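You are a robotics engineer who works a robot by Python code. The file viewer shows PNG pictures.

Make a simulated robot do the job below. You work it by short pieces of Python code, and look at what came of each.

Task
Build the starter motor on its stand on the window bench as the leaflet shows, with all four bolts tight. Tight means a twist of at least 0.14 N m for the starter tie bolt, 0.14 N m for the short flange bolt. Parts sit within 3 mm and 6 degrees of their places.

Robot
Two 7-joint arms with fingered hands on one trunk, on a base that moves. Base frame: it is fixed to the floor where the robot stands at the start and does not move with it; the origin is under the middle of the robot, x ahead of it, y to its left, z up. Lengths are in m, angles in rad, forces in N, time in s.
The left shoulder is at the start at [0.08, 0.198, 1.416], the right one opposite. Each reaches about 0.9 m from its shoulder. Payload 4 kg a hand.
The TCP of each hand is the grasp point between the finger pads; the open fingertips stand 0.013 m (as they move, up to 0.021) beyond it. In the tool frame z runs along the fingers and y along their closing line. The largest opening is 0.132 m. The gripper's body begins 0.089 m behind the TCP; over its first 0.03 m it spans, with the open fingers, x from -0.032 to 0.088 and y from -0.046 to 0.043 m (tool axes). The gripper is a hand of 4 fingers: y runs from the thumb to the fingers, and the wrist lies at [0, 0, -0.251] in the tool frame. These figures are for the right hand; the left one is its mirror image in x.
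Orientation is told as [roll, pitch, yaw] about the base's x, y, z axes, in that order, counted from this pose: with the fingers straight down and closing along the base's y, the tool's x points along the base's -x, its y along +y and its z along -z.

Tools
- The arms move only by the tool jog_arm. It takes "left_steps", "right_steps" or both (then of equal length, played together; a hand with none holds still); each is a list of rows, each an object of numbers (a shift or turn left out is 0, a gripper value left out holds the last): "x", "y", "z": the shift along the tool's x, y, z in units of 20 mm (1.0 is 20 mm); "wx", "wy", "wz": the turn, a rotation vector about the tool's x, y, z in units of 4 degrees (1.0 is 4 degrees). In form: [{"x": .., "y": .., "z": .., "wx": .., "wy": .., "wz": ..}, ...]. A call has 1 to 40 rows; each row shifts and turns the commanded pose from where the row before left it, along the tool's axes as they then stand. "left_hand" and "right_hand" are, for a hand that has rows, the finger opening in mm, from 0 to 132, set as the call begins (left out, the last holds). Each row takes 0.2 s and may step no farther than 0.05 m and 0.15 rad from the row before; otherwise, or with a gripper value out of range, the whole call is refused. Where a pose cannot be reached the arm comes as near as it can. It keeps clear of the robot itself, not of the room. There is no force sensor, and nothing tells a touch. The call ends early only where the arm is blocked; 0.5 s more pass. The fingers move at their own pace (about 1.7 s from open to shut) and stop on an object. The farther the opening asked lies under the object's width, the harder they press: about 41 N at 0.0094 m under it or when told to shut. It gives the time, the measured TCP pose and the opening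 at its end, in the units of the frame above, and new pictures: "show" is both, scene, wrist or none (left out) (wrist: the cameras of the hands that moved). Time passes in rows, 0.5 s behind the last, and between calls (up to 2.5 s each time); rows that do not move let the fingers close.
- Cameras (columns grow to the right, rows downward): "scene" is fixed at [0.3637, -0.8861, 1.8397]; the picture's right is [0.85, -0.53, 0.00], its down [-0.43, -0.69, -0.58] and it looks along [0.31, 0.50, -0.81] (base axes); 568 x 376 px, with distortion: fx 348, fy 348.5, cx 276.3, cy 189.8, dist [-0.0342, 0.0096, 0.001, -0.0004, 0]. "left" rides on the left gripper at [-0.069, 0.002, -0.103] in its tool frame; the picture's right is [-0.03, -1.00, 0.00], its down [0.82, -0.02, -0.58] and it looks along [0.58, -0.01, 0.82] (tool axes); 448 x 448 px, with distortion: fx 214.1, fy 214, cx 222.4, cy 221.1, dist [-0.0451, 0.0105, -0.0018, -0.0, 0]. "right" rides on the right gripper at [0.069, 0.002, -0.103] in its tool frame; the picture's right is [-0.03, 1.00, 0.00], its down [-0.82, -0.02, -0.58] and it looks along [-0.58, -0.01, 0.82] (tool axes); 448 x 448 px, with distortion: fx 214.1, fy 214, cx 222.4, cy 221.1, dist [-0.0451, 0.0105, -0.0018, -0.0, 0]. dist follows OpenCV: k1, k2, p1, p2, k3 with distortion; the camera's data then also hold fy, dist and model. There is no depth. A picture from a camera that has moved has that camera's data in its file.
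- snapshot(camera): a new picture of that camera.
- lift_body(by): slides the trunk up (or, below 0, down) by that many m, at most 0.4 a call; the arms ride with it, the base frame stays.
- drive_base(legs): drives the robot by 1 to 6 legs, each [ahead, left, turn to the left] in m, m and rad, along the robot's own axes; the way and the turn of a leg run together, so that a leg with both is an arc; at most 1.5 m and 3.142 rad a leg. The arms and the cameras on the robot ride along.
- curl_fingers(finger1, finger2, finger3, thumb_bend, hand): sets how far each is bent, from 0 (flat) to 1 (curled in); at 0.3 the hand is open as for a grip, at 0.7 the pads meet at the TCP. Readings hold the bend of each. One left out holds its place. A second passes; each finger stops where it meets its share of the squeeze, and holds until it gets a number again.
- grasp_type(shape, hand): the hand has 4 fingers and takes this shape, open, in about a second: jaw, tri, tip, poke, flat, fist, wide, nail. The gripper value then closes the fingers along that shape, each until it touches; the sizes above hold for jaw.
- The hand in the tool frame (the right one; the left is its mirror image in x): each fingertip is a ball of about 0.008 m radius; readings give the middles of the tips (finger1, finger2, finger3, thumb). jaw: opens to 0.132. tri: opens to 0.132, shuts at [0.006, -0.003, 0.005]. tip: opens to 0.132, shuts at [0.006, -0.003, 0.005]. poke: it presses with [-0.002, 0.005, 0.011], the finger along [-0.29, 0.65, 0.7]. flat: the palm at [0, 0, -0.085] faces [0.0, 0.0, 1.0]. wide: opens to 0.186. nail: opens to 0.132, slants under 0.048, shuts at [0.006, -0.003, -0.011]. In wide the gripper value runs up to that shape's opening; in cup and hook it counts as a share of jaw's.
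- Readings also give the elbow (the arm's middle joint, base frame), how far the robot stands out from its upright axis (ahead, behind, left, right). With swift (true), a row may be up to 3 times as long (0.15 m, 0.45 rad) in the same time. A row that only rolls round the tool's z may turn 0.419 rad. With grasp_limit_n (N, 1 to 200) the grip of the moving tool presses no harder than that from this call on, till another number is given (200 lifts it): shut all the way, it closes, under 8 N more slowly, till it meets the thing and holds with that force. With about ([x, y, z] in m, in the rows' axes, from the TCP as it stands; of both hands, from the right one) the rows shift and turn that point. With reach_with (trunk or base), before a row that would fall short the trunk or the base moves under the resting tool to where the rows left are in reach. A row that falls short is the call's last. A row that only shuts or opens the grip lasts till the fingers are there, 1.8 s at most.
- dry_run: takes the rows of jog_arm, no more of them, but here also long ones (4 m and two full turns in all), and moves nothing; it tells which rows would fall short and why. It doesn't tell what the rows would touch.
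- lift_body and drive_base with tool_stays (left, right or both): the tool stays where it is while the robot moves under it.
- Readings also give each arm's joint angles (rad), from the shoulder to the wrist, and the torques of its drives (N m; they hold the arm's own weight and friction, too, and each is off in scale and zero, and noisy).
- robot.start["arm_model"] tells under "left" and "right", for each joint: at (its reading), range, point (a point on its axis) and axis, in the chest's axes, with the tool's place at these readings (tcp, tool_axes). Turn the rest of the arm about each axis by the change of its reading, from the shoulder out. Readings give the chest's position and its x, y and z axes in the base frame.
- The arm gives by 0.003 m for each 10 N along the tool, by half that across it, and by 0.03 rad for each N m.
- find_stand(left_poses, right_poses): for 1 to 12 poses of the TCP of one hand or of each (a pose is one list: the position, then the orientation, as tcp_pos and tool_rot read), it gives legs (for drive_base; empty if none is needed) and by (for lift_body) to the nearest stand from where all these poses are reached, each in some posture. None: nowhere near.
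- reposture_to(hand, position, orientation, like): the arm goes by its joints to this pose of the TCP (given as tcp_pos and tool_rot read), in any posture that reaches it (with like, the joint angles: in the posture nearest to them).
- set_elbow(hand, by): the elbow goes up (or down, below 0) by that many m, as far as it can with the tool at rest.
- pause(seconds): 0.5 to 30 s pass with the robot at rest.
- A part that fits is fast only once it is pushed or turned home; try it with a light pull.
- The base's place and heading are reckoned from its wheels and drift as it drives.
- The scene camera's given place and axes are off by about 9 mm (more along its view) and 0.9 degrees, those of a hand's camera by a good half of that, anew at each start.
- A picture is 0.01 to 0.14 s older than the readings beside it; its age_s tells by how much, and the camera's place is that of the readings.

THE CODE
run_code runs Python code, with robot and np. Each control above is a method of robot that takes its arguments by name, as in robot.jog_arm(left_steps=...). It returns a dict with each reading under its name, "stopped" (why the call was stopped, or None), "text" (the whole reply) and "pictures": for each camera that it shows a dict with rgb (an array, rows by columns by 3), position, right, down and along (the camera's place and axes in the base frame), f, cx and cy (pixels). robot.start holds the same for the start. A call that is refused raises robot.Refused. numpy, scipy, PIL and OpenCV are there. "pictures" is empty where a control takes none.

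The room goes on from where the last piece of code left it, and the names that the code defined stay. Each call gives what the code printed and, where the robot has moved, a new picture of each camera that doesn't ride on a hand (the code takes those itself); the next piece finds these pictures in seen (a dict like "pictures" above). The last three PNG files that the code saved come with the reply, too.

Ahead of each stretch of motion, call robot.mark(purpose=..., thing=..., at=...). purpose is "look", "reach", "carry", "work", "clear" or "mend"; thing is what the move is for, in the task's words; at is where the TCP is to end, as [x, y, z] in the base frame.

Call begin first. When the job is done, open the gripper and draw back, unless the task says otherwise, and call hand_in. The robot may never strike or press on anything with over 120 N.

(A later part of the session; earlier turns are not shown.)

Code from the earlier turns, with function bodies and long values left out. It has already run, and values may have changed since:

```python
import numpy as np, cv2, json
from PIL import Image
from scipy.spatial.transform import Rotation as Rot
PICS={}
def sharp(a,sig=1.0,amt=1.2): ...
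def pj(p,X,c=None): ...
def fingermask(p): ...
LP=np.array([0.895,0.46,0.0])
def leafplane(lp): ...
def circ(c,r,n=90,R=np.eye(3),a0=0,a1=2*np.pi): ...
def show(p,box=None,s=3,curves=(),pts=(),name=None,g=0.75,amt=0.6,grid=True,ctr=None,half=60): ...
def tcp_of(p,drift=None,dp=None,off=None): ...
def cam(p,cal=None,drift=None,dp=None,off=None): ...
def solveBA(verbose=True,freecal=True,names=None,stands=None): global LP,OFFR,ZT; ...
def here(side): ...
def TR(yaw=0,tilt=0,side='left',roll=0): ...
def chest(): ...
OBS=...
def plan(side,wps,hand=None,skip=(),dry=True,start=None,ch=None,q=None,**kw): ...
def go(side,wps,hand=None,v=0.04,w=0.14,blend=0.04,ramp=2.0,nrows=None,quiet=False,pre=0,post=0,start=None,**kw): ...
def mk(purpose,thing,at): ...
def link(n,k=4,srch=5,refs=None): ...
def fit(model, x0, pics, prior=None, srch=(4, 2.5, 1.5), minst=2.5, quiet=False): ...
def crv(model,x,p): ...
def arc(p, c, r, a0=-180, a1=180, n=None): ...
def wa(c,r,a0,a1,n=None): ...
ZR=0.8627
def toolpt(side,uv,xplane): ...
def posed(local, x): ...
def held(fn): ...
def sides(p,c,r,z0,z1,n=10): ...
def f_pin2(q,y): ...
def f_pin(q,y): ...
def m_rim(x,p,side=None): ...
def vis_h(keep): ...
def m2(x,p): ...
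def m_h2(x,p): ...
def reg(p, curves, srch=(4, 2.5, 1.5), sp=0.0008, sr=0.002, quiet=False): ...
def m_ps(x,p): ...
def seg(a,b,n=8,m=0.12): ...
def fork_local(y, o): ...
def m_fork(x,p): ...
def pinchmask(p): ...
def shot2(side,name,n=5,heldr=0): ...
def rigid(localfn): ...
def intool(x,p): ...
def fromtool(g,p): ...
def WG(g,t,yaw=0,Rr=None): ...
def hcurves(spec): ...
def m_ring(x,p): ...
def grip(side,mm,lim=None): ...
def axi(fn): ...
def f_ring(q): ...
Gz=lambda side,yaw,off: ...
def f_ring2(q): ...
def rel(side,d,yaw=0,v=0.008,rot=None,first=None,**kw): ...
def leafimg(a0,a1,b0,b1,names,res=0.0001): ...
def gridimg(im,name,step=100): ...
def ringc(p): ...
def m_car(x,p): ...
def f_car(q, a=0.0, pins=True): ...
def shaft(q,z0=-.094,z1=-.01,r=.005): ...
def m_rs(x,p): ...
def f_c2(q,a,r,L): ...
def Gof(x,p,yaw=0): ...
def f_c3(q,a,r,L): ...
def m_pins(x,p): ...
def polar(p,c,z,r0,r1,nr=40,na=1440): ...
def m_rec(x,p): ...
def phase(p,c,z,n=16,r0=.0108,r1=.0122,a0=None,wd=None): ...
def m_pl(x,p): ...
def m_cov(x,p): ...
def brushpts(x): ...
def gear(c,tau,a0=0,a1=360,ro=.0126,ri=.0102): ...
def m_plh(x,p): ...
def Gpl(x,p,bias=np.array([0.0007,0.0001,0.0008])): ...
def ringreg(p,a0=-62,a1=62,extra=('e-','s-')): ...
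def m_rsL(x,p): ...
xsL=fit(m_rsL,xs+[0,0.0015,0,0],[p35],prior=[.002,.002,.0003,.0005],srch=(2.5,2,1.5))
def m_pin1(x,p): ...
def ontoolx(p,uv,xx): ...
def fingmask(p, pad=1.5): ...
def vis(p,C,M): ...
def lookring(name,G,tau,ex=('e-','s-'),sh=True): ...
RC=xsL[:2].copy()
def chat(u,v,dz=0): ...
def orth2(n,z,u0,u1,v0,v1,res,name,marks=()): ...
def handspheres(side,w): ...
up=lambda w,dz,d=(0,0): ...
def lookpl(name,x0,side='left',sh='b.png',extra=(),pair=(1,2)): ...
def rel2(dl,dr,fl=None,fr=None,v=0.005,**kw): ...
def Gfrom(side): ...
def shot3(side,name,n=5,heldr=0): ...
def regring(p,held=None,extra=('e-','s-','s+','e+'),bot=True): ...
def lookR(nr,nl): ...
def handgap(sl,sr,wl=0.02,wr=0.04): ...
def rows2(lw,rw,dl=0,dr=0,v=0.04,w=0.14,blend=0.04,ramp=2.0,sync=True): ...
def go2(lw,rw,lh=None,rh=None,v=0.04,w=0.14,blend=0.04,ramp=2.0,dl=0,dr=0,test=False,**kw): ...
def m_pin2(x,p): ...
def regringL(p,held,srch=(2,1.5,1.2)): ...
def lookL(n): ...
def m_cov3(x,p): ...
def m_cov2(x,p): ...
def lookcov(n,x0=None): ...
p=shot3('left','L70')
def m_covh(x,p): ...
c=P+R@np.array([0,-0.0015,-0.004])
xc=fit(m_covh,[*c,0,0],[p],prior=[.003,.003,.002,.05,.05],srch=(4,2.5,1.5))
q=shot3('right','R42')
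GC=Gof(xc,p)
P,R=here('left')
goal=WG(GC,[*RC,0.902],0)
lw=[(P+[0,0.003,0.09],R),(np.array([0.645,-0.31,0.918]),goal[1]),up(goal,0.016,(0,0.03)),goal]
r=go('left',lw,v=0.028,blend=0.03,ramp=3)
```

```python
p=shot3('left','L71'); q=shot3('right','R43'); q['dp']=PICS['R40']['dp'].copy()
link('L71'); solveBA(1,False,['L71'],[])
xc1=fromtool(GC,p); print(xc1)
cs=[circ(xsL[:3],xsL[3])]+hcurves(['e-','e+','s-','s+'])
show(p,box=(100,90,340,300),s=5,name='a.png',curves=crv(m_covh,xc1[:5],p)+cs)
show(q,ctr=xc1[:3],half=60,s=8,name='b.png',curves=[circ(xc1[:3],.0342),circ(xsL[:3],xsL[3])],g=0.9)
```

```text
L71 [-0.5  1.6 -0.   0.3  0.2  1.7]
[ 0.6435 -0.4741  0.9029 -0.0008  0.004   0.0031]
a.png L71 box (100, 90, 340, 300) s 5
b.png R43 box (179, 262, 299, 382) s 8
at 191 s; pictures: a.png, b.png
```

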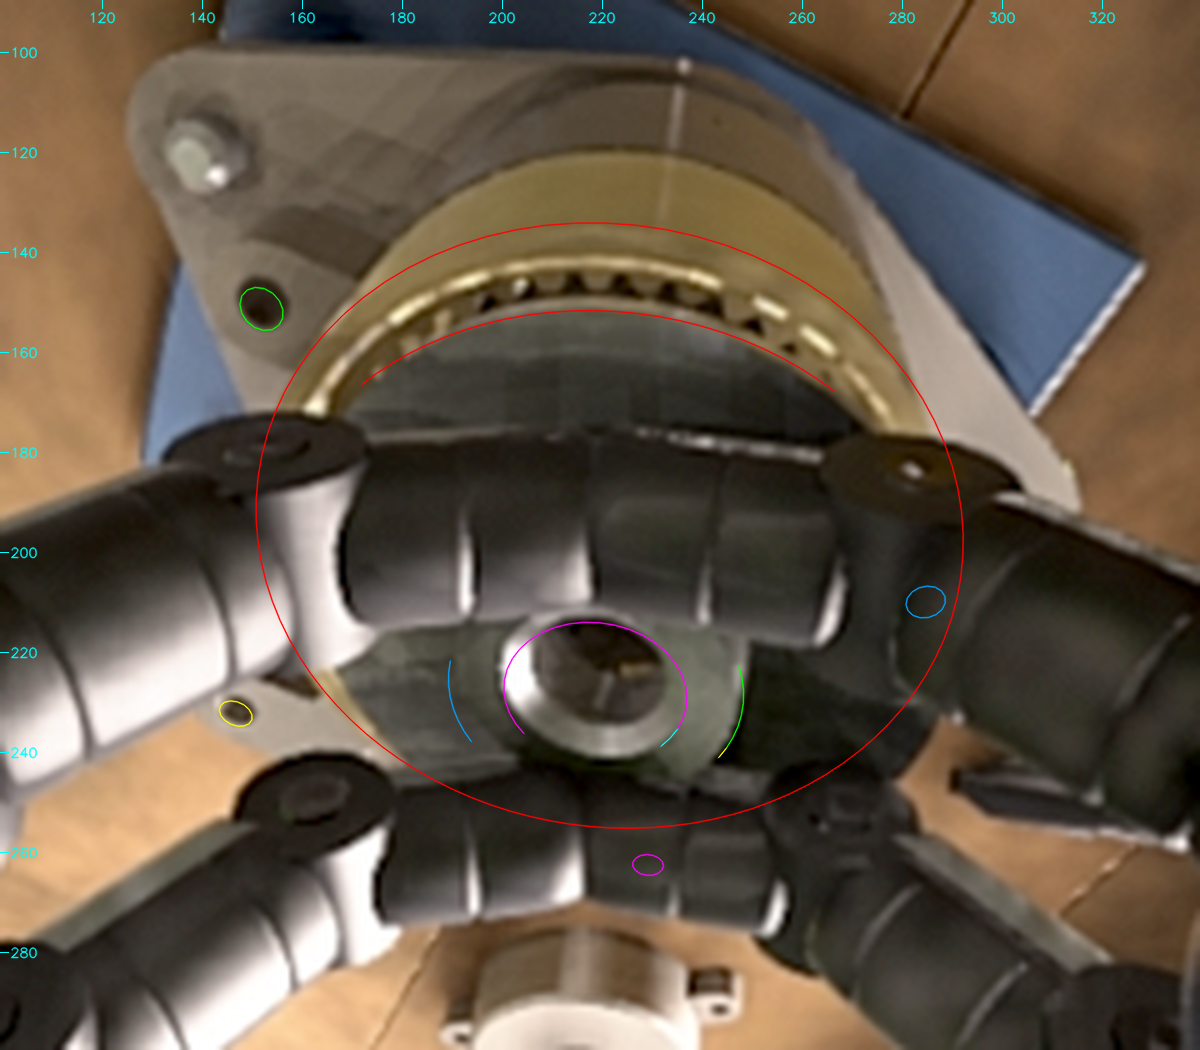

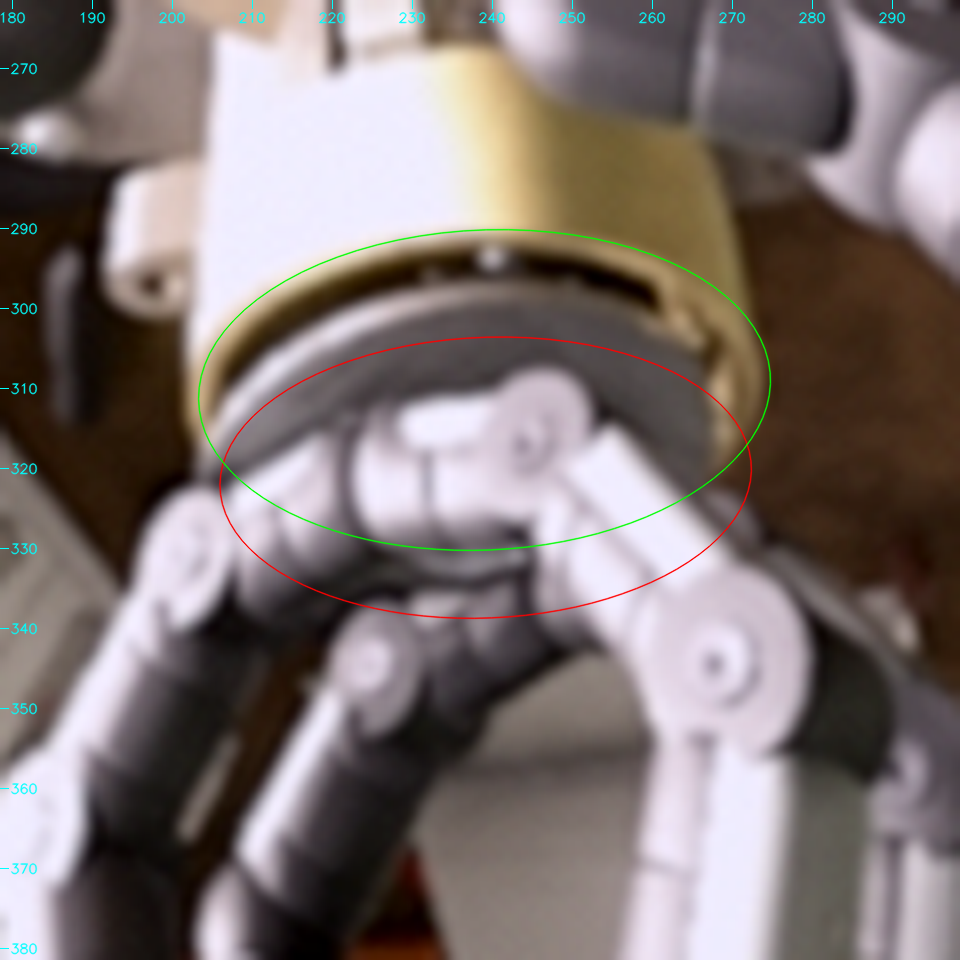

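```python
p=PICS['L71']; q=PICS['R43']
M=fingmask(p)
reg(p,[vis(p,arc(p,xsL[:3],xsL[3],-70,70,60),M),vis(p,arc(p,(*xsL[:2],ZR),xsL[3],-40,40,30),M)]+[vis(p,c,M) for c in sides(p,xsL[:2],xsL[3],ZR+0.003,0.889)]+hcurves(['s-']),srch=(2.5,2,1.5))
reg(q,[arc(q,xsL[:3],xsL[3],-95,95,60),arc(q,(*xsL[:2],ZR),xsL[3],-10,15,10)]+sides(q,xsL[:2],xsL[3],ZR+0.008,0.889),srch=(3,2,1.5))
def m_cov4(x,p):
    Rr=Rot.from_rotvec([x[3],x[4],0]).as_matrix(); t=np.array(x[:3]); o={'_o':cam(p)[0]-np.array([*RC,0.9])}
    if p['side']=='left':
        C=[arc(o,(0,0,0),.0342,-48,48,40),arc(o,(0,0,0),.0342,100,118,8),arc(o,(0,0,0),.0342,-122,-104,8),arc(o,(0,0,0.008),.0087,60,300,30)]
    else: C=[arc(o,(0,0,-0.0028),.0342,-65,50,40),arc(o,(0,0,0),.0342,170,190,8)]
    return [c@Rr.T+t for c in C]
xc2=fit(m_cov4,[0.6445,-0.4745,0.9000,0.02,0],[p,q],prior=[.003,.003,.003,.07,.07],srch=(4,3,2,1.5)); print(np.degrees(xc2[3:]),Gof(xc2,p)[0])
show(p,box=(130,110,320,280),s=6,name='a.png',curves=m_cov4(xc2,p)+[circ(xsL[:3],xsL[3])],g=0.5)
show(q,ctr=xc1[:3],half=50,s=9,name='b.png',curves=m_cov4(xc2,q)+[circ(xsL[:3],xsL[3])],g=0.9)
```

```text
reg L71 [-0.2  2.2  0.4 -0.3  0.3 -0.1] rms px 0.29 95
reg R43 [ 0.1  0.7 -0.2  0.1  0.1 -0. ] rms px 0.48 79
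fit [ 644.5 -475.3  899.7  -15.7 -111.5] +- [0.09 0.1  0.12 6.09 7.7 ] rms px 0.38 n 128
[-0.8991 -6.3861] [ 0.0013 -0.0026 -0.0003]
a.png L71 box (130, 110, 320, 280) s 6
b.png R43 box (187, 272, 287, 372) s 9
at 191 s; pictures: a.png, b.png
```

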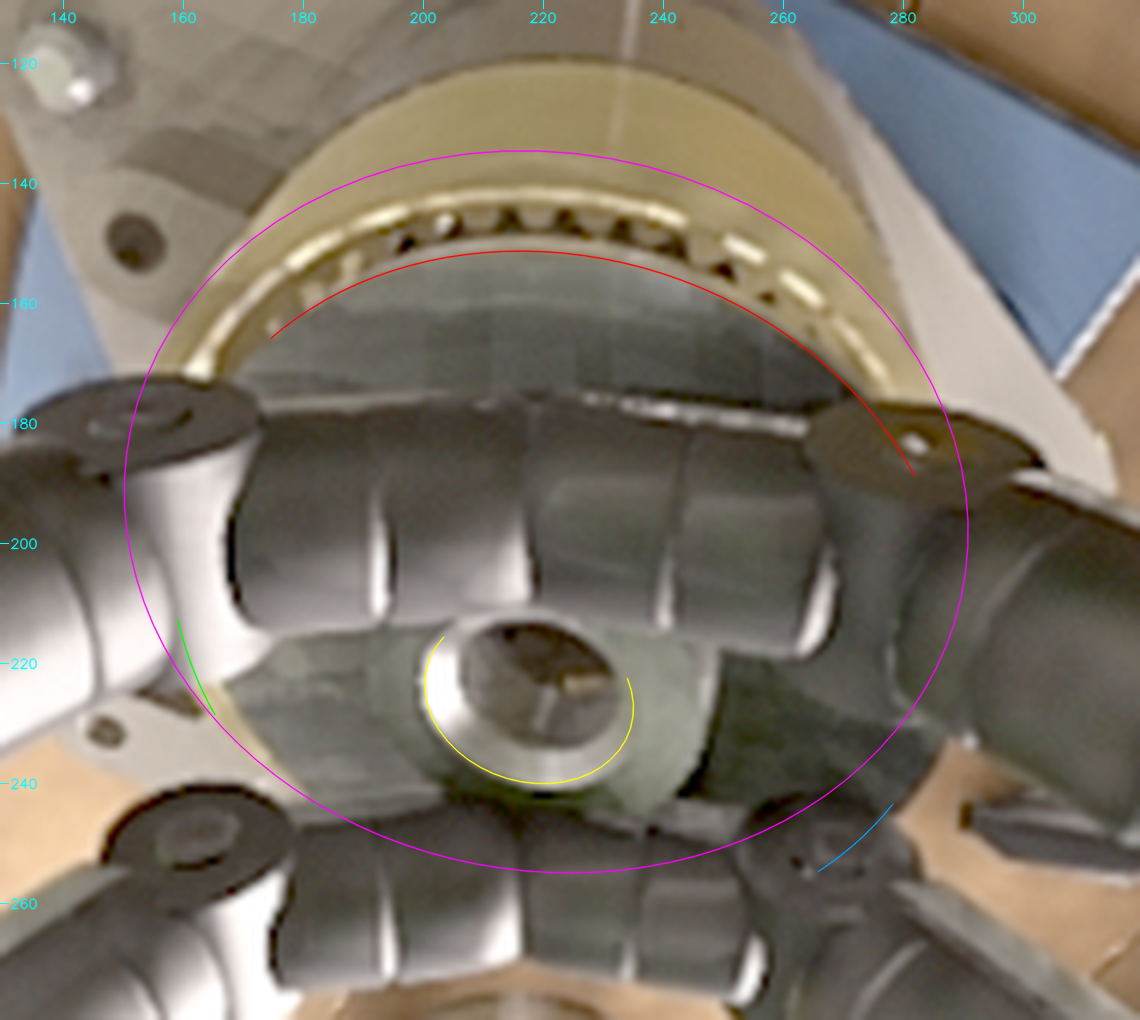

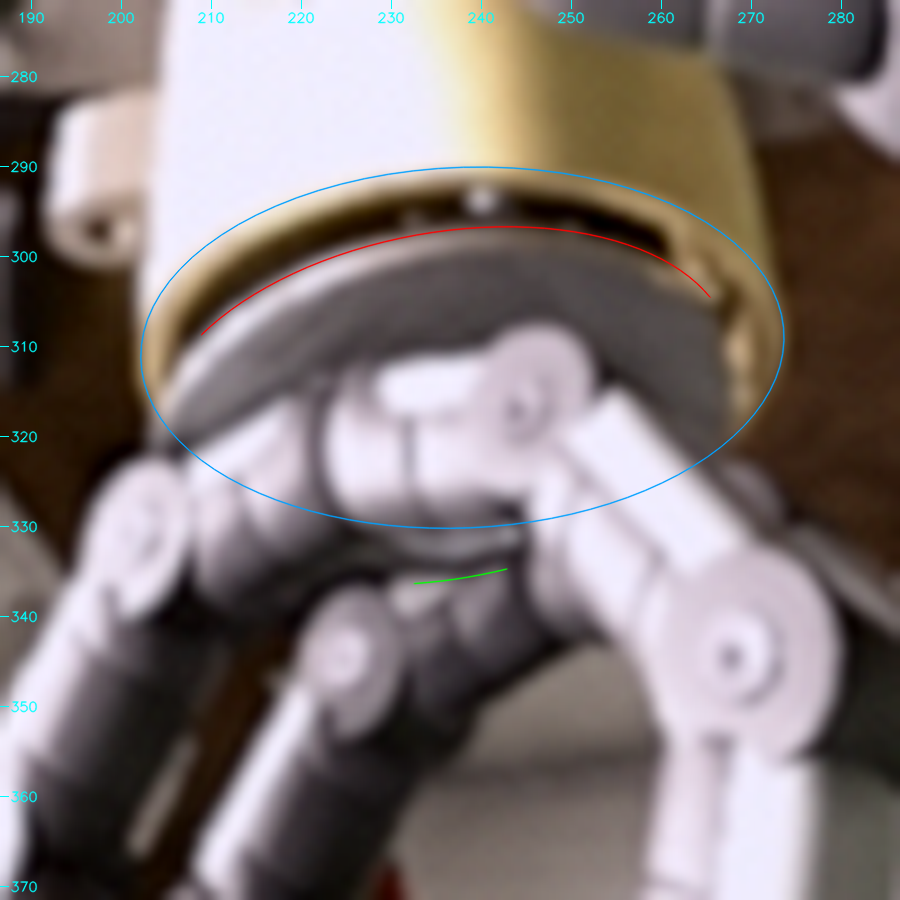

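```python
GC=Gof(xc2,p); P,R=tcp_of(p); P0,R0=here('left')
g1=WG(GC,[*RC,0.8975],0); g2=WG(GC,[*RC,0.8915],0)
dP=P0-P; print(dP, g1[0]-P)
r=go('left',[(g1[0]+dP,g1[1]),(g2[0]+dP,g2[1])],v=0.004,blend=0.002); print(r['left_fingertips'])
```

```text
[0. 0. 0.] [-0.0018  0.0006 -0.0019]
left 5 rows; at [ 0.6392 -0.4767  0.8915] err mm [-0.6 -2.2 -0.1] deg [-0.15 -0.22  0.15] grip 0.0 q [-0.579, 0.042, 0.419, 1.321, 2.374, 2.407, 0.086] t 192.6
[[-0.0176, 0.0027, -0.0096], [0.0175, 0.0038, -0.0108], [0.0183, -0.0036, -0.01], [-0.019, -0.0043, -0.0114]]
at 193 s; pictures: scene
```

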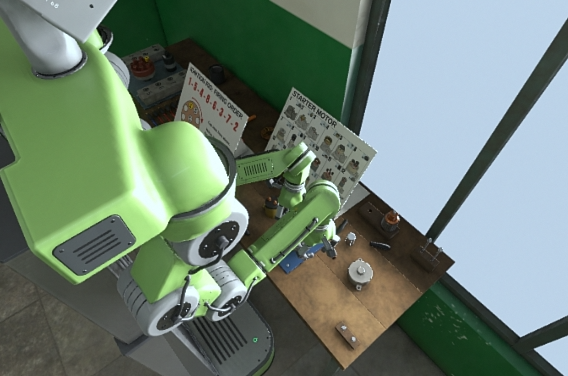

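```python
p=shot3('left','L72'); q=shot3('right','R44'); q['dp']=PICS['R43']['dp'].copy(); p['dp']=PICS['L71']['dp'].copy()
M=fingmask(p)
reg(p,[vis(p,arc(p,xsL[:3],xsL[3],-70,70,60),M),vis(p,arc(p,(*xsL[:2],ZR),xsL[3],-40,40,30),M)]+[vis(p,c,M) for c in sides(p,xsL[:2],xsL[3],ZR+0.003,0.889)]+hcurves(['s-']),srch=(2.5,2,1.5))
x0=fromtool(GC,p); print(x0)
show(p,box=(130,110,320,280),s=6,name='a.png',curves=m_cov4(x0,p)+[circ(xsL[:3],xsL[3])],g=0.5)
show(q,ctr=xc1[:3],half=50,s=9,name='b.png',curves=[circ(x0[:3],.0342)],g=0.9)
```

```text
reg L72 [ 0.7  1.7  0.1 -0.7  0.2 -0.1] rms px 0.29 91
[ 0.6431 -0.4753  0.8915 -0.0033 -0.0035  0.0026]
a.png L72 box (130, 110, 320, 280) s 6
b.png R44 box (187, 273, 287, 373) s 9
at 193 s; pictures: a.png, b.png
```

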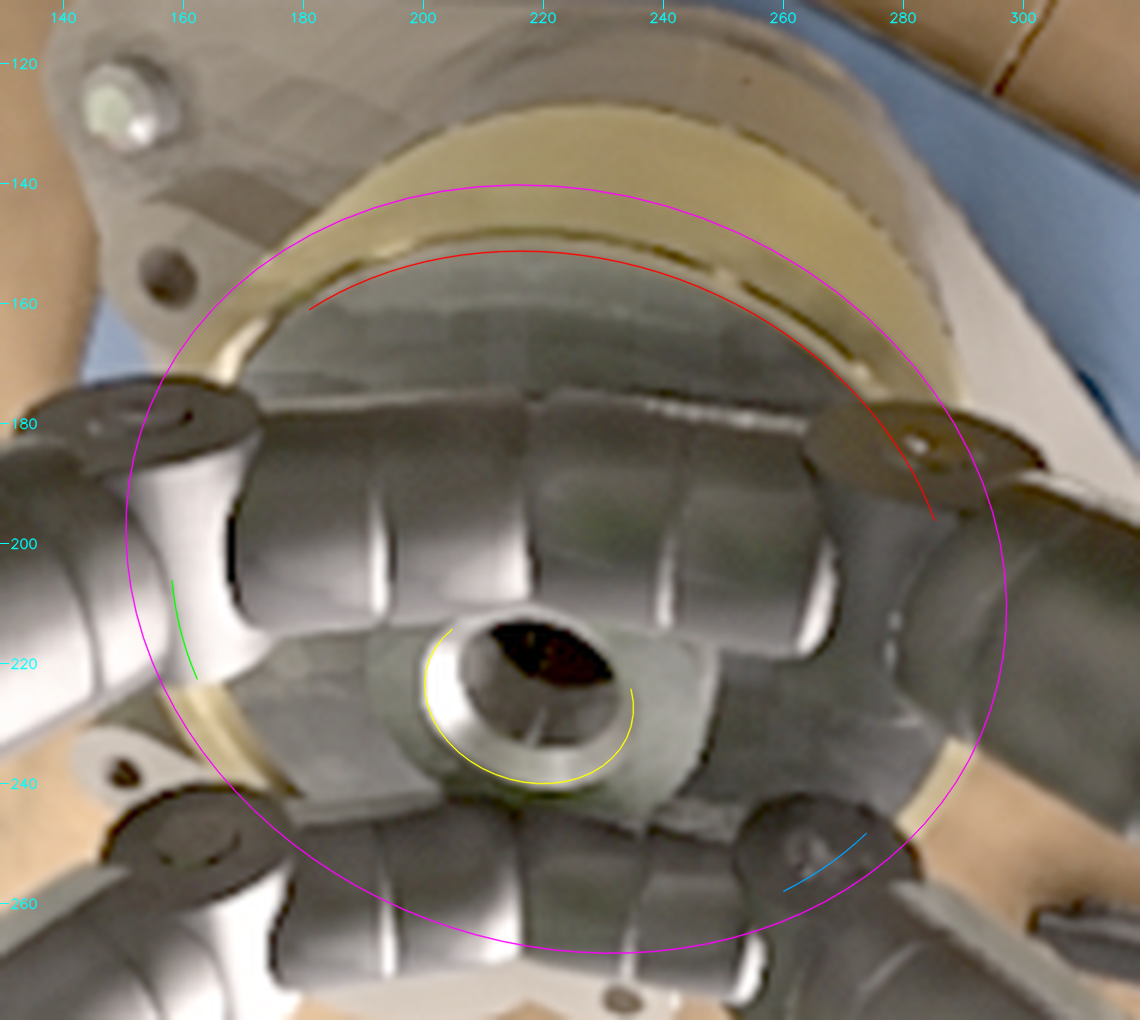

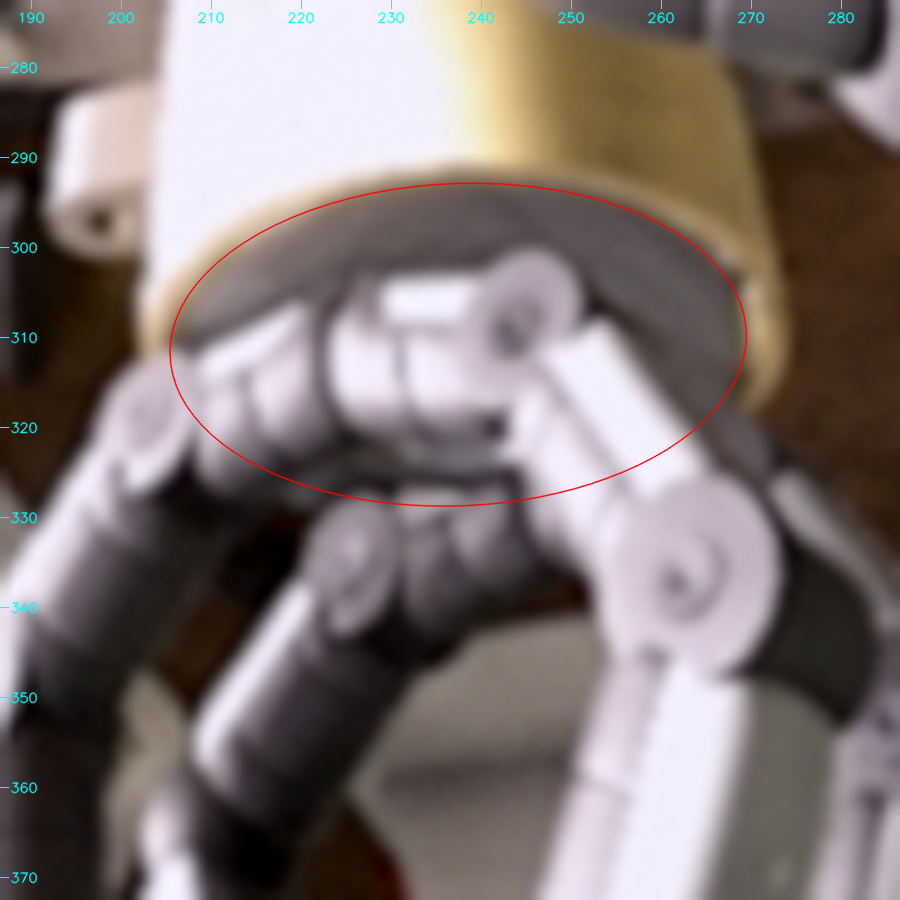

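```python
r=rel('left',[-0.0003,0.0004,-0.0035],v=0.003); print(r['left_fingertips'])
mk('clear','cover disc',[0.64,-0.46,0.93])
P,R=here('left')
r=go('left',[(P+[0,0,0.002],R),(P+[0,0.002,0.022],R)],hand=22,v=0.006,pre=1,blend=0.002); print(r['left_fingertips'])
```

```text
left 3 rows; at [ 0.6397 -0.4753  0.889 ] err mm [-0.2 -0.6  0.9] deg [ 0.03 -0.08  0.03] grip 0.0 q [-0.579, 0.044, 0.412, 1.319, 2.381, 2.393, 0.094] t 193.3
[[-0.0176, 0.0027, -0.0096], [0.0175, 0.0038, -0.0108], [0.0183, -0.0036, -0.01], [-0.019, -0.0043, -0.0114]]
left 6 rows; at [ 0.6409 -0.4738  0.9095] err mm [ 1.2 -0.4 -1.5] deg [ 0.03  0.01 -0.04] grip 0.0212 q [-0.576, 0.017, 0.48, 1.33, 2.306, 2.499, 0.019] t 195.9
[[-0.018, 0.0188, -0.0105], [0.0179, 0.018, -0.0111], [0.0178, -0.0189, -0.0114], [-0.0184, -0.0184, -0.0113]]
at 196 s; pictures: scene
```

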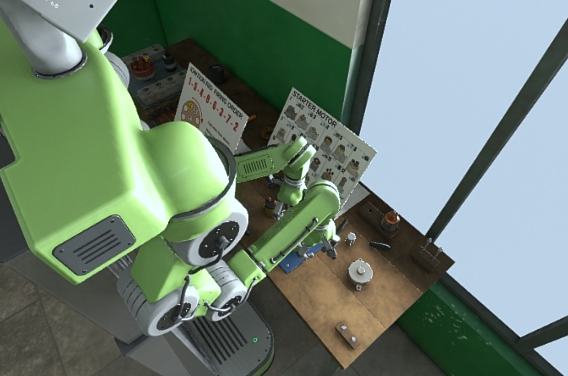

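```python
p=shot3('left','L73'); q=shot3('right','R45'); q['dp']=PICS['R43']['dp'].copy(); p['dp']=PICS['L72']['dp'].copy()
M=fingmask(p)
reg(p,[vis(p,arc(p,xsL[:3],xsL[3],-180,180,120),M),vis(p,arc(p,(*xsL[:2],ZR),xsL[3],-40,40,30),M)]+[vis(p,c,M) for c in sides(p,xsL[:2],xsL[3],ZR+0.003,0.889)],srch=(2.5,2,1.5))
def m_boss(x,p):
    Rr=Rot.from_rotvec([x[3],x[4],0]).as_matrix(); t=np.array(x[:3]); C=[c@Rr.T+t for c in (wa((0,0,0),.014,0,360,60),wa((0,0,0),.0087,0,360,40))]
    if '_cb' not in p: M=fingmask(p,0.8); p['_cb']=[vis(p,c,M)[1] for c in C]
    return list(zip(C,p['_cb']))
xb=fit(m_boss,[*RC,0.894,0,0],[p,q],prior=[.002,.002,.004,.05,.05],srch=(4,3,2,1.5))
show(p,box=(130,110,320,280),s=6,name='a.png',curves=crv(m_boss,xb,p)+[circ(xsL[:3],xsL[3]),circ([*xb[:2],xb[2]-0.008],.0342)],g=0.5)
show(q,ctr=xc1[:3],half=50,s=9,name='b.png',curves=crv(m_boss,xb,q),g=0.9)
```

```text
reg L73 [-0.8  0.1 -0.2  0.   0.1  0. ] rms px 0.23 114
fit [ 641.7 -476.   892.9   -2.   -85.1] +- [ 0.09  0.11  0.13 11.59 16.98] rms px 0.39 n 162
a.png L73 box (130, 110, 320, 280) s 6
b.png R45 box (187, 273, 287, 373) s 9
at 196 s; pictures: a.png, b.png
```

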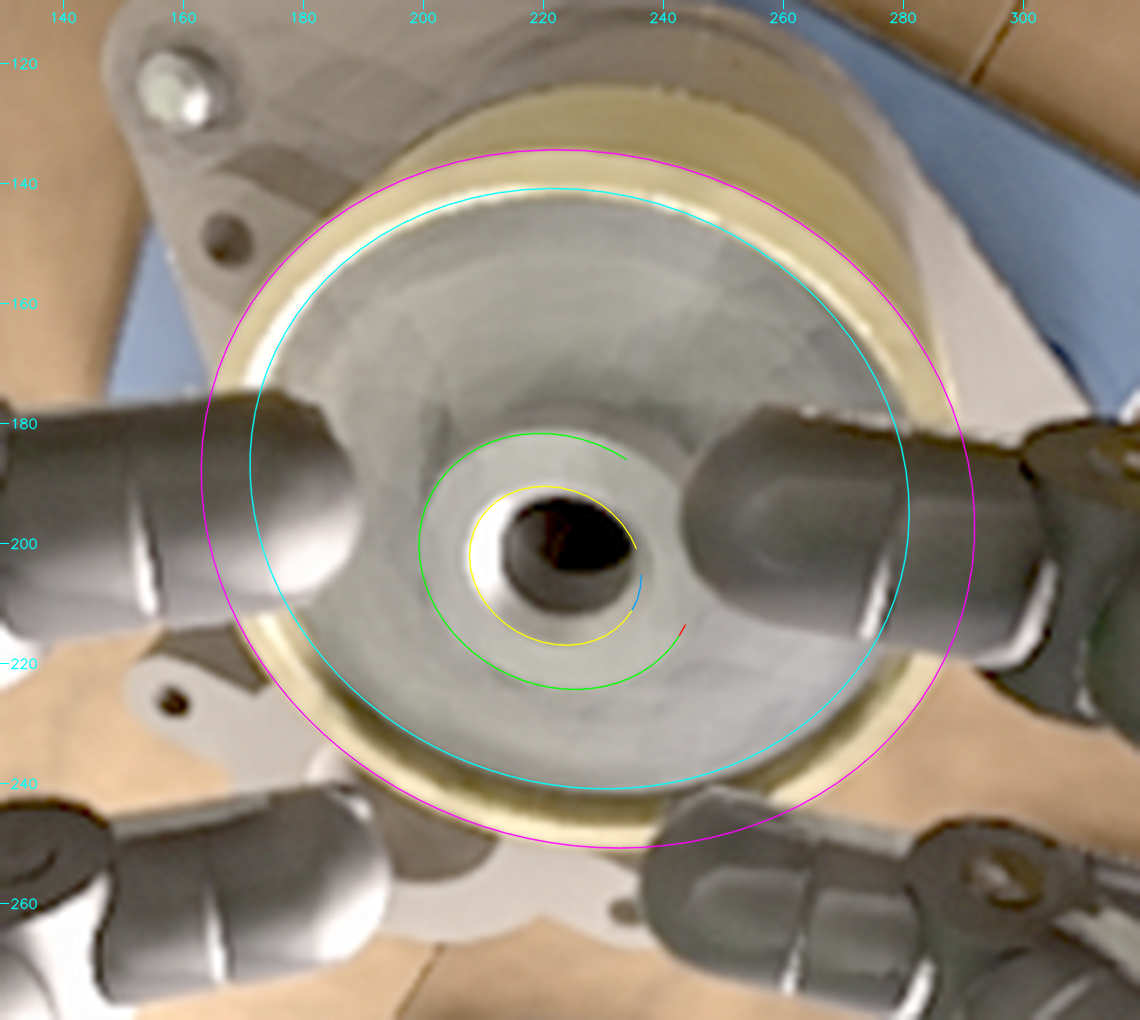

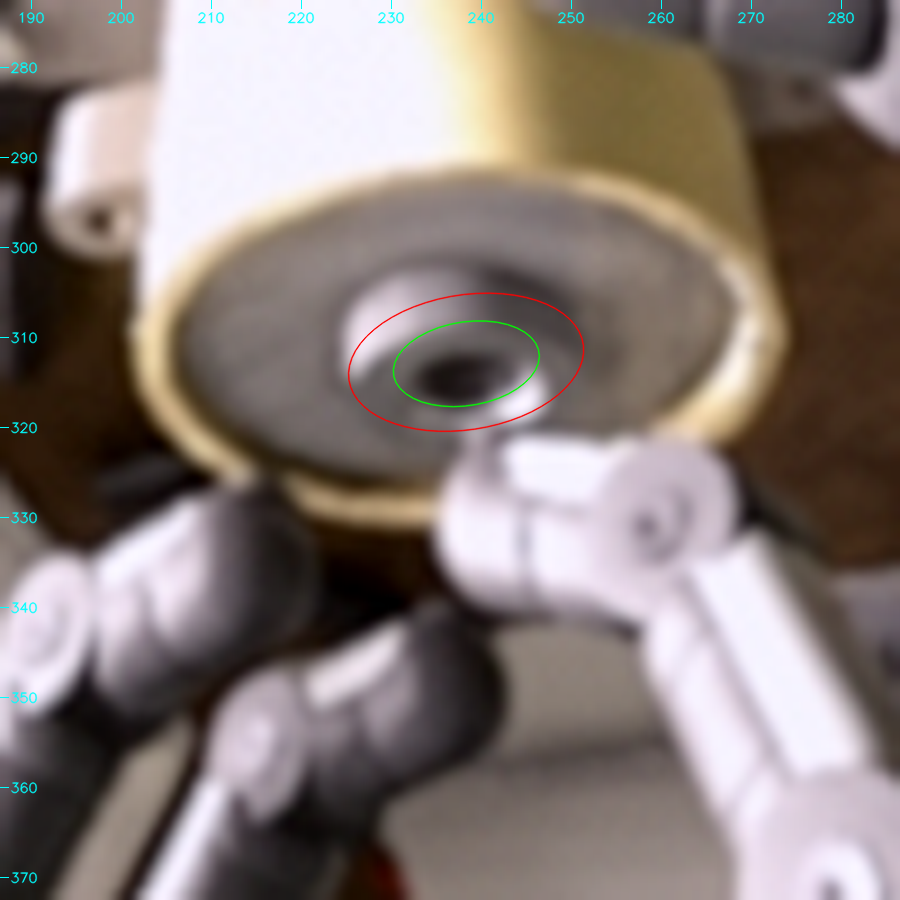

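```python
def m_cov5(x,p):
    Rr=Rot.from_rotvec([x[3],x[4],0]).as_matrix(); t=np.array(x[:3]); o={'_o':cam(p)[0]-np.array([*RC,0.89])}
    if p['side']=='left': C=[arc(o,(0,0,0),.0342,105,255,60),wa((0,0,0.008),.014,0,360,60),wa((0,0,0.008),.0087,0,360,40)]
    else: C=[arc(o,(0,0,0),.0342,90,270,60),arc(o,(0,0,0.008),.014,-20,80,16),arc(o,(0,0,0),.014,-40,60,16)]
    C=[c@Rr.T+t for c in C]
    if '_c5' not in p:
        M=fingmask(p,0.8)
        if p['side']=='right': cv2.rectangle(M,(235,319),(290,360),255,-1); cv2.rectangle(M,(200,324),(222,360),255,-1)
        p['_c5']=[vis(p,c,M)[1] for c in C]
    return list(zip(C,p['_c5']))
for z0 in (0.886,0.888):
    xb=fit(m_cov5,[*RC,z0,0,0],[p,q],prior=[.001,.001,.004,.05,.05],srch=(2.5,2,1.5)); print(np.degrees(xb[3:]))
show(p,box=(130,110,320,280),s=6,name='a.png',curves=crv(m_cov5,xb,p),g=0.5)
show(q,ctr=xc1[:3],half=50,s=9,name='b.png',curves=crv(m_cov5,xb,q),g=0.9)
Image.fromarray(leafimg(-0.045,0.045,0.075,0.21,['A1','A2','A3'],res=0.00012)).save('c.png')
```

```text
fit [ 642.  -474.2  887.1   -3.9   -9.6] +- [0.08 0.1  0.11 3.81 4.82] rms px 0.35 n 201
[-0.2263 -0.5491]
fit [ 642.  -474.2  887.1   -3.9   -9.2] +- [0.08 0.1  0.12 3.83 4.84] rms px 0.35 n 201
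[-0.2253 -0.5244]
a.png L73 box (130, 110, 320, 280) s 6
b.png R45 box (187, 273, 287, 373) s 9
code91:8: RuntimeWarning: invalid value encountered in divide
  im/=np.percentile(im,85,axis=(0,1)); acc=acc+im*m;wt=wt+m
code91:9: RuntimeWarning: invalid value encountered in cast
  return (np.clip(acc/wt,0,1.1)/1.1*255).astype(np.uint8)
at 196 s; pictures: a.png, b.png, c.png
```

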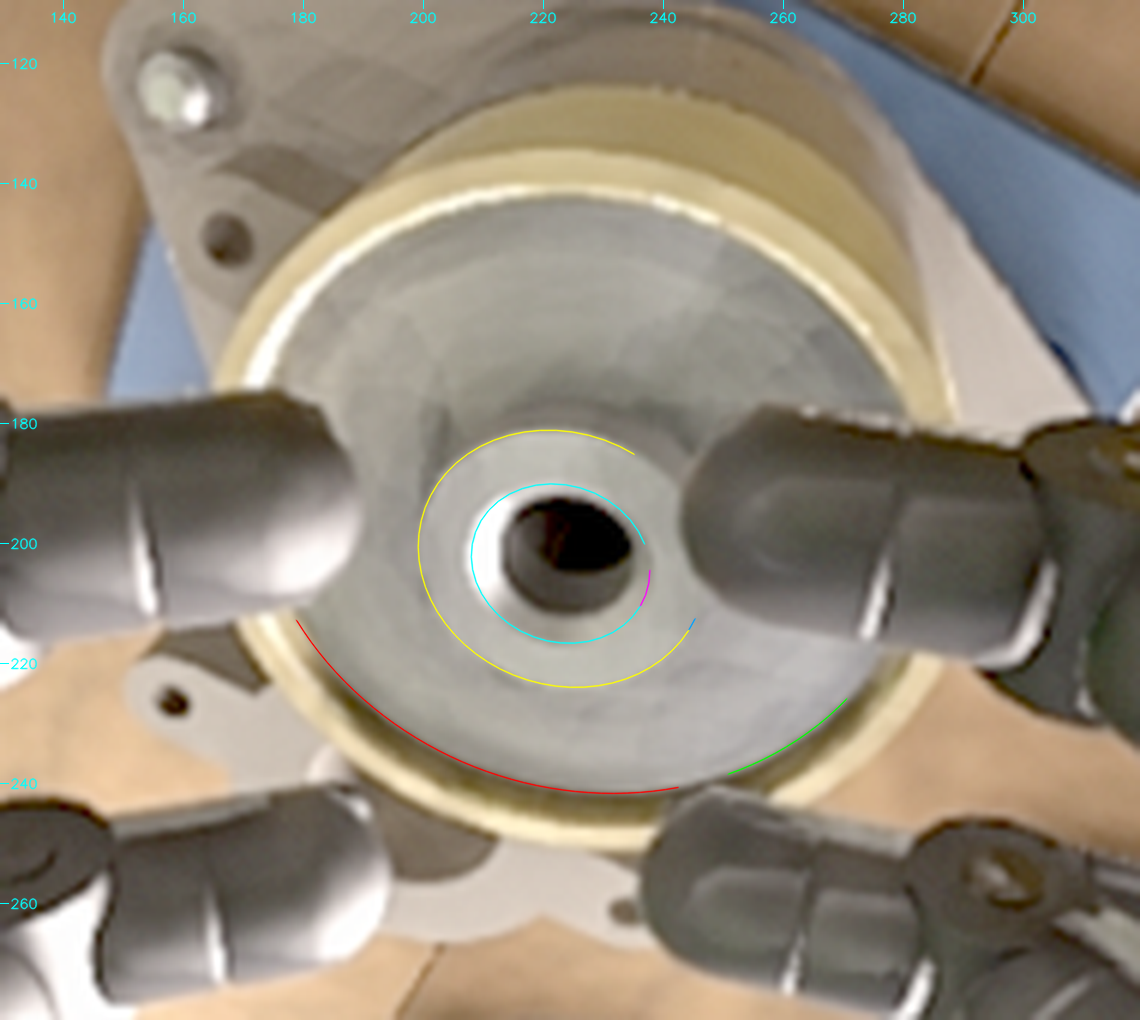

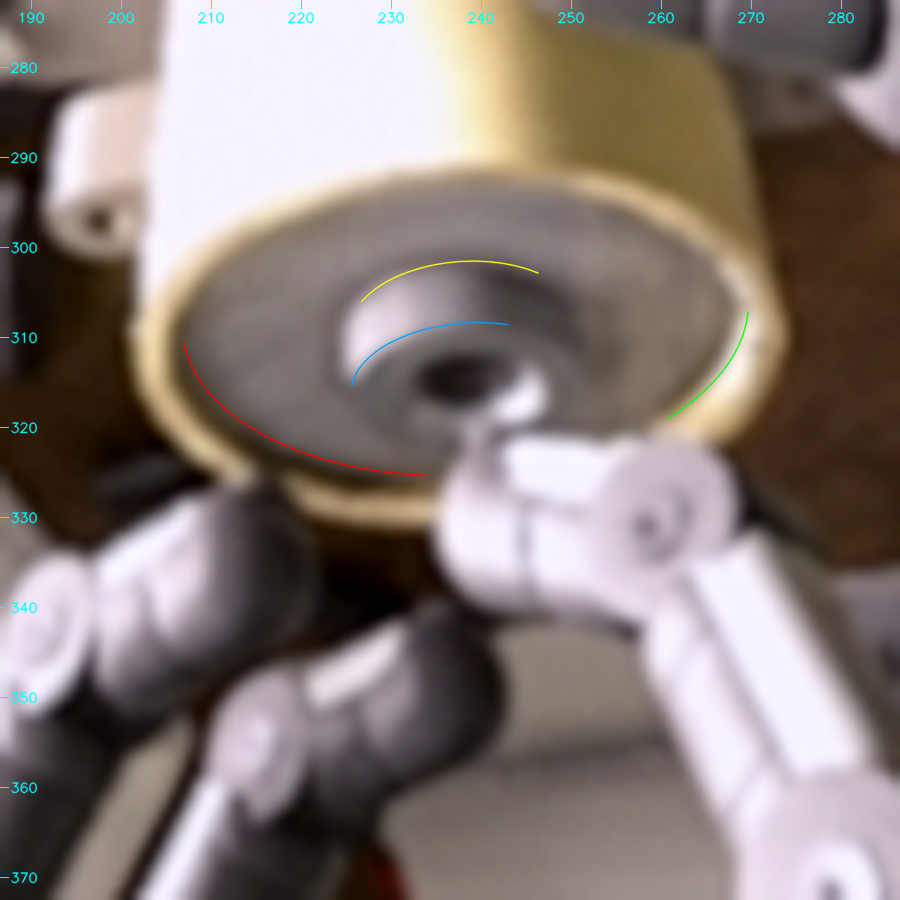

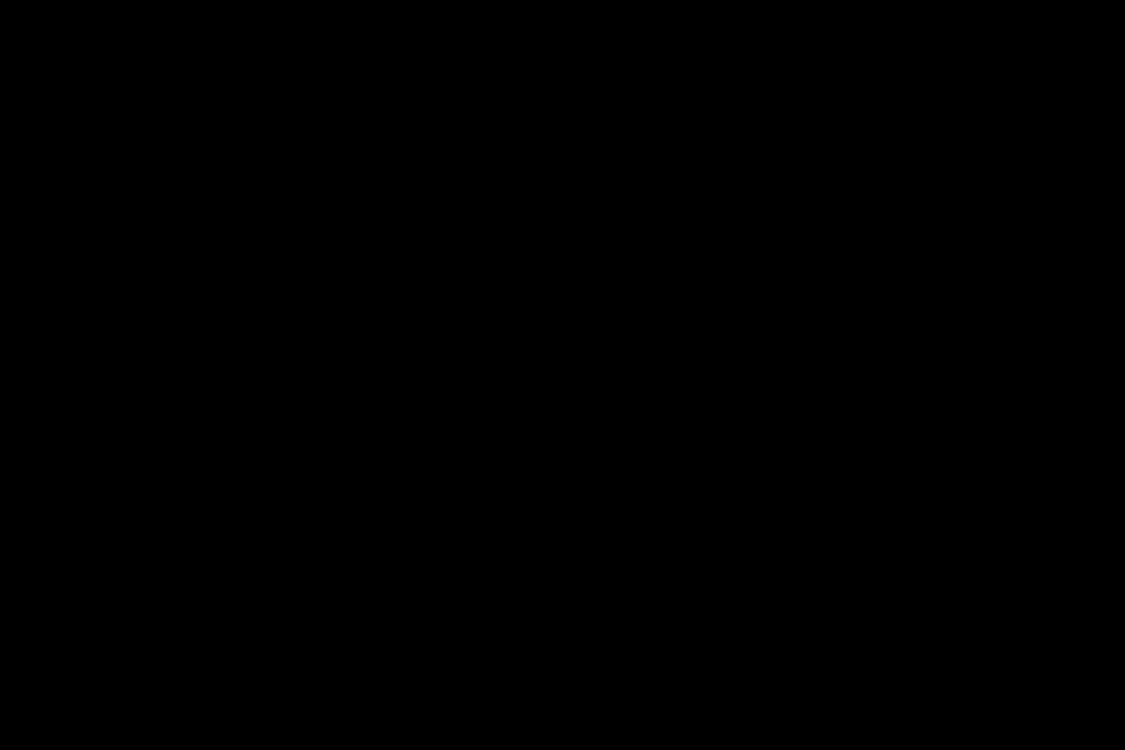

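```python
def leafimg(a0,a1,b0,b1,names,res=0.0001):
    o,n,e1,e2=leafplane(LP); a,b=np.meshgrid(np.arange(a1,a0,-res),np.arange(b1,b0,-res),indexing='ij')
    X=o+a[...,None]*e2+b[...,None]*e1; acc=0;wt=0
    for nme in names:
        p=PICS[nme]; uv=pj(p,X.reshape(-1,3)).astype(np.float32).reshape(*a.shape,2)
        im=cv2.remap(sharp(p['rgb'],0.9,1.2),uv[...,0],uv[...,1],cv2.INTER_LANCZOS4).astype(float); m=(cv2.remap(fingermask(p),uv[...,0],uv[...,1],cv2.INTER_NEAREST)>0)[...,None]
        if m.mean()<0.05: continue
        im/=np.percentile(im[m[...,0]],85,axis=0); m=m+1e-3; acc=acc+im*m;wt=wt+m
    return (np.clip(acc/wt,0,1.1)/1.1*255).astype(np.uint8)
Image.fromarray(leafimg(-0.045,0.048,-0.015,0.125,['A1','A2','A3'],res=0.0001)).save('a.png')
Image.fromarray(leafimg(-0.045,0.048,-0.215,-0.01,['A1','A2','A3'],res=0.00014)).save('b.png')
for n,p in PICS.items():
    s=''
    for nm,c in (('yoke',[0.941,0.445,0.8]),('b4',[0.96,0.30,0.77]),('plate',[0.915,-0.02,0.77])):
        uv=pj(p,np.array(c))[0]; o,Q=cam(p); dd=np.linalg.norm(o-c)
        if (uv>5).all() and (uv<443).all() and (c-o)@Q[:,2]>0 and dd<0.6: s+=' %s %s %.2f'%(nm,uv.round(),dd)
    if s: print(n,s)
```

```text
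A2  plate [441. 157.] 0.39
A3  plate [368. 148.] 0.32
L2  plate [305. 283.] 0.51
L3  plate [235. 299.] 0.52
L4  b4 [380. 347.] 0.54 plate [209. 335.] 0.41
L5  yoke [164. 340.] 0.50 b4 [ 97. 306.] 0.51
L6  yoke [164. 340.] 0.50 b4 [ 97. 306.] 0.51
L7  yoke [ 47. 349.] 0.44
L8  yoke [ 47. 348.] 0.44
L9  yoke [ 33. 371.] 0.43
L10  yoke [ 53. 337.] 0.45
L11  yoke [215. 401.] 0.45 b4 [140. 357.] 0.47
L12  yoke [218. 406.] 0.48 b4 [137. 381.] 0.49
L13  yoke [217. 406.] 0.48 b4 [137. 381.] 0.49
L14  yoke [230. 380.] 0.50 b4 [156. 359.] 0.51
L32  plate [ 48. 356.] 0.40
L33  plate [ 35. 374.] 0.39
L34  plate [ 38. 372.] 0.39
L36  plate [ 37. 372.] 0.39
L37  plate [ 37. 373.] 0.39
L38  plate [ 37. 373.] 0.39
L39  plate [ 55. 378.] 0.38
L40  plate [ 54. 378.] 0.38
L41  plate [ 57. 376.] 0.38
L42  plate [ 58. 369.] 0.38
L43  plate [ 69. 354.] 0.39
R29  plate [211. 324.] 0.54
L53  plate [347. 363.] 0.47
R30  yoke [433. 435.] 0.56 b4 [326. 418.] 0.53 plate [141. 419.] 0.52
L54  plate [352. 371.] 0.47
R31  b4 [330. 426.] 0.53 plate [141. 427.] 0.51
L55  plate [349. 360.] 0.48
R32  yoke [430. 429.] 0.56 b4 [326. 413.] 0.53 plate [143. 414.] 0.52
at 196 s; pictures: a.png, b.png
```

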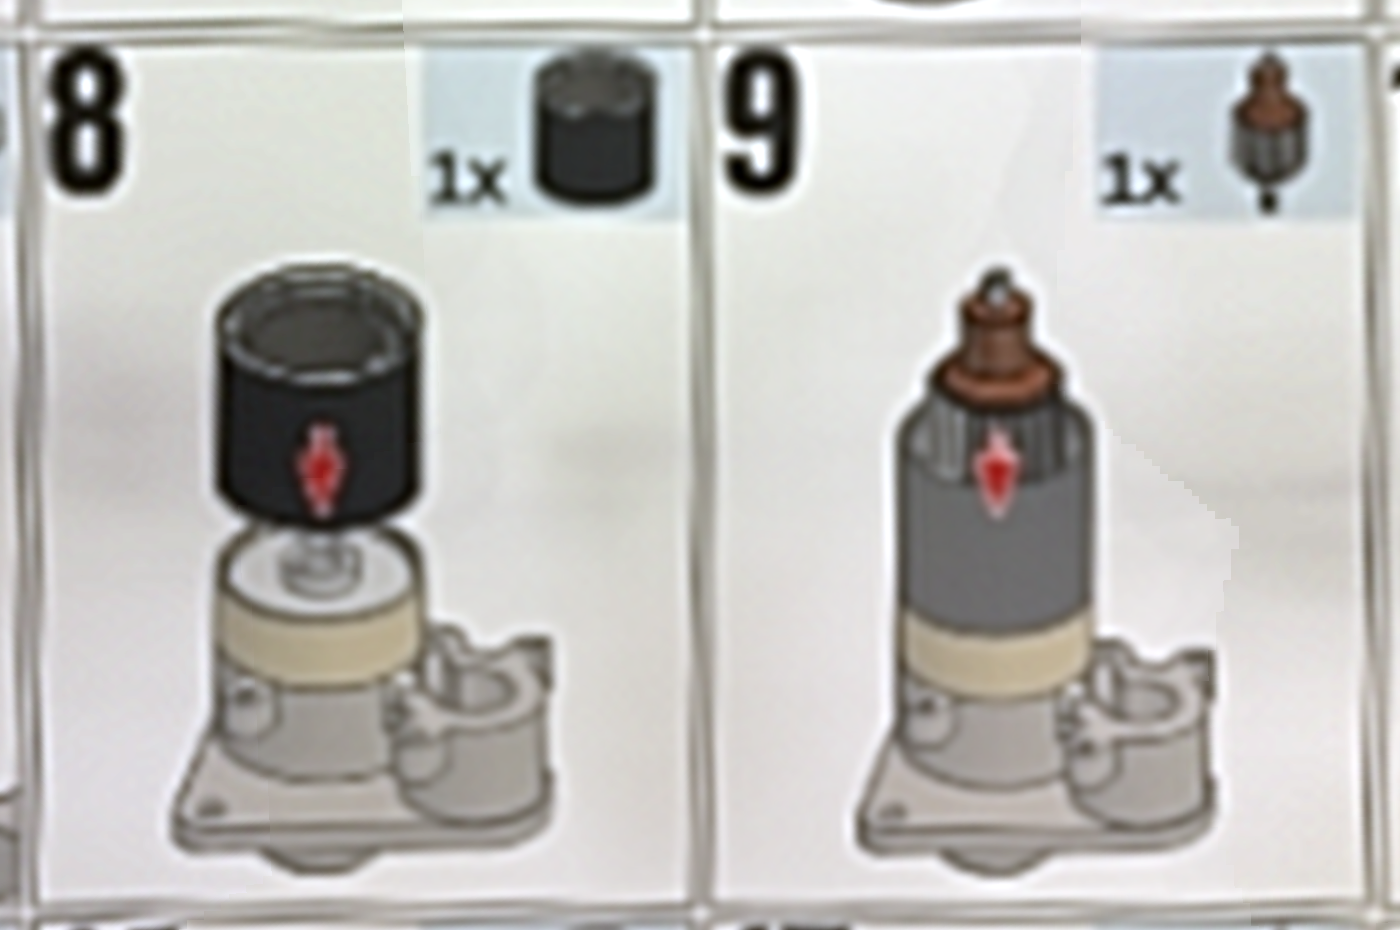

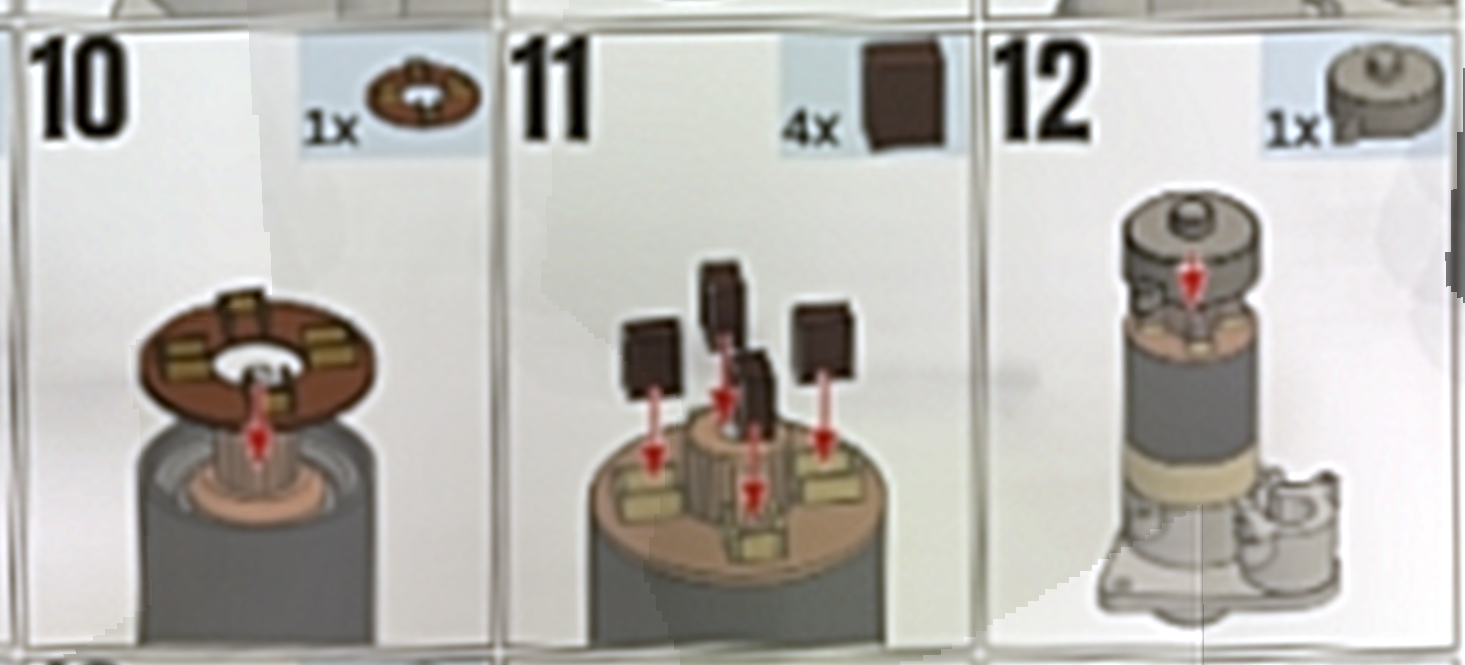

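```python
show(PICS['L11'],box=(90,310,270,448),s=6,name='a.png',g=0.55)
show(PICS['A3'],box=(290,80,448,230),s=6,name='b.png',g=0.55)
show(PICS['L55'],s=2,name='c.png',g=0.6)
```

```text
a.png L11 box (90, 310, 270, 448) s 6
b.png A3 box (290, 80, 448, 230) s 6
c.png L55 box (0, 0, 448, 448) s 2
at 196 s; pictures: a.png, b.png, c.png
```

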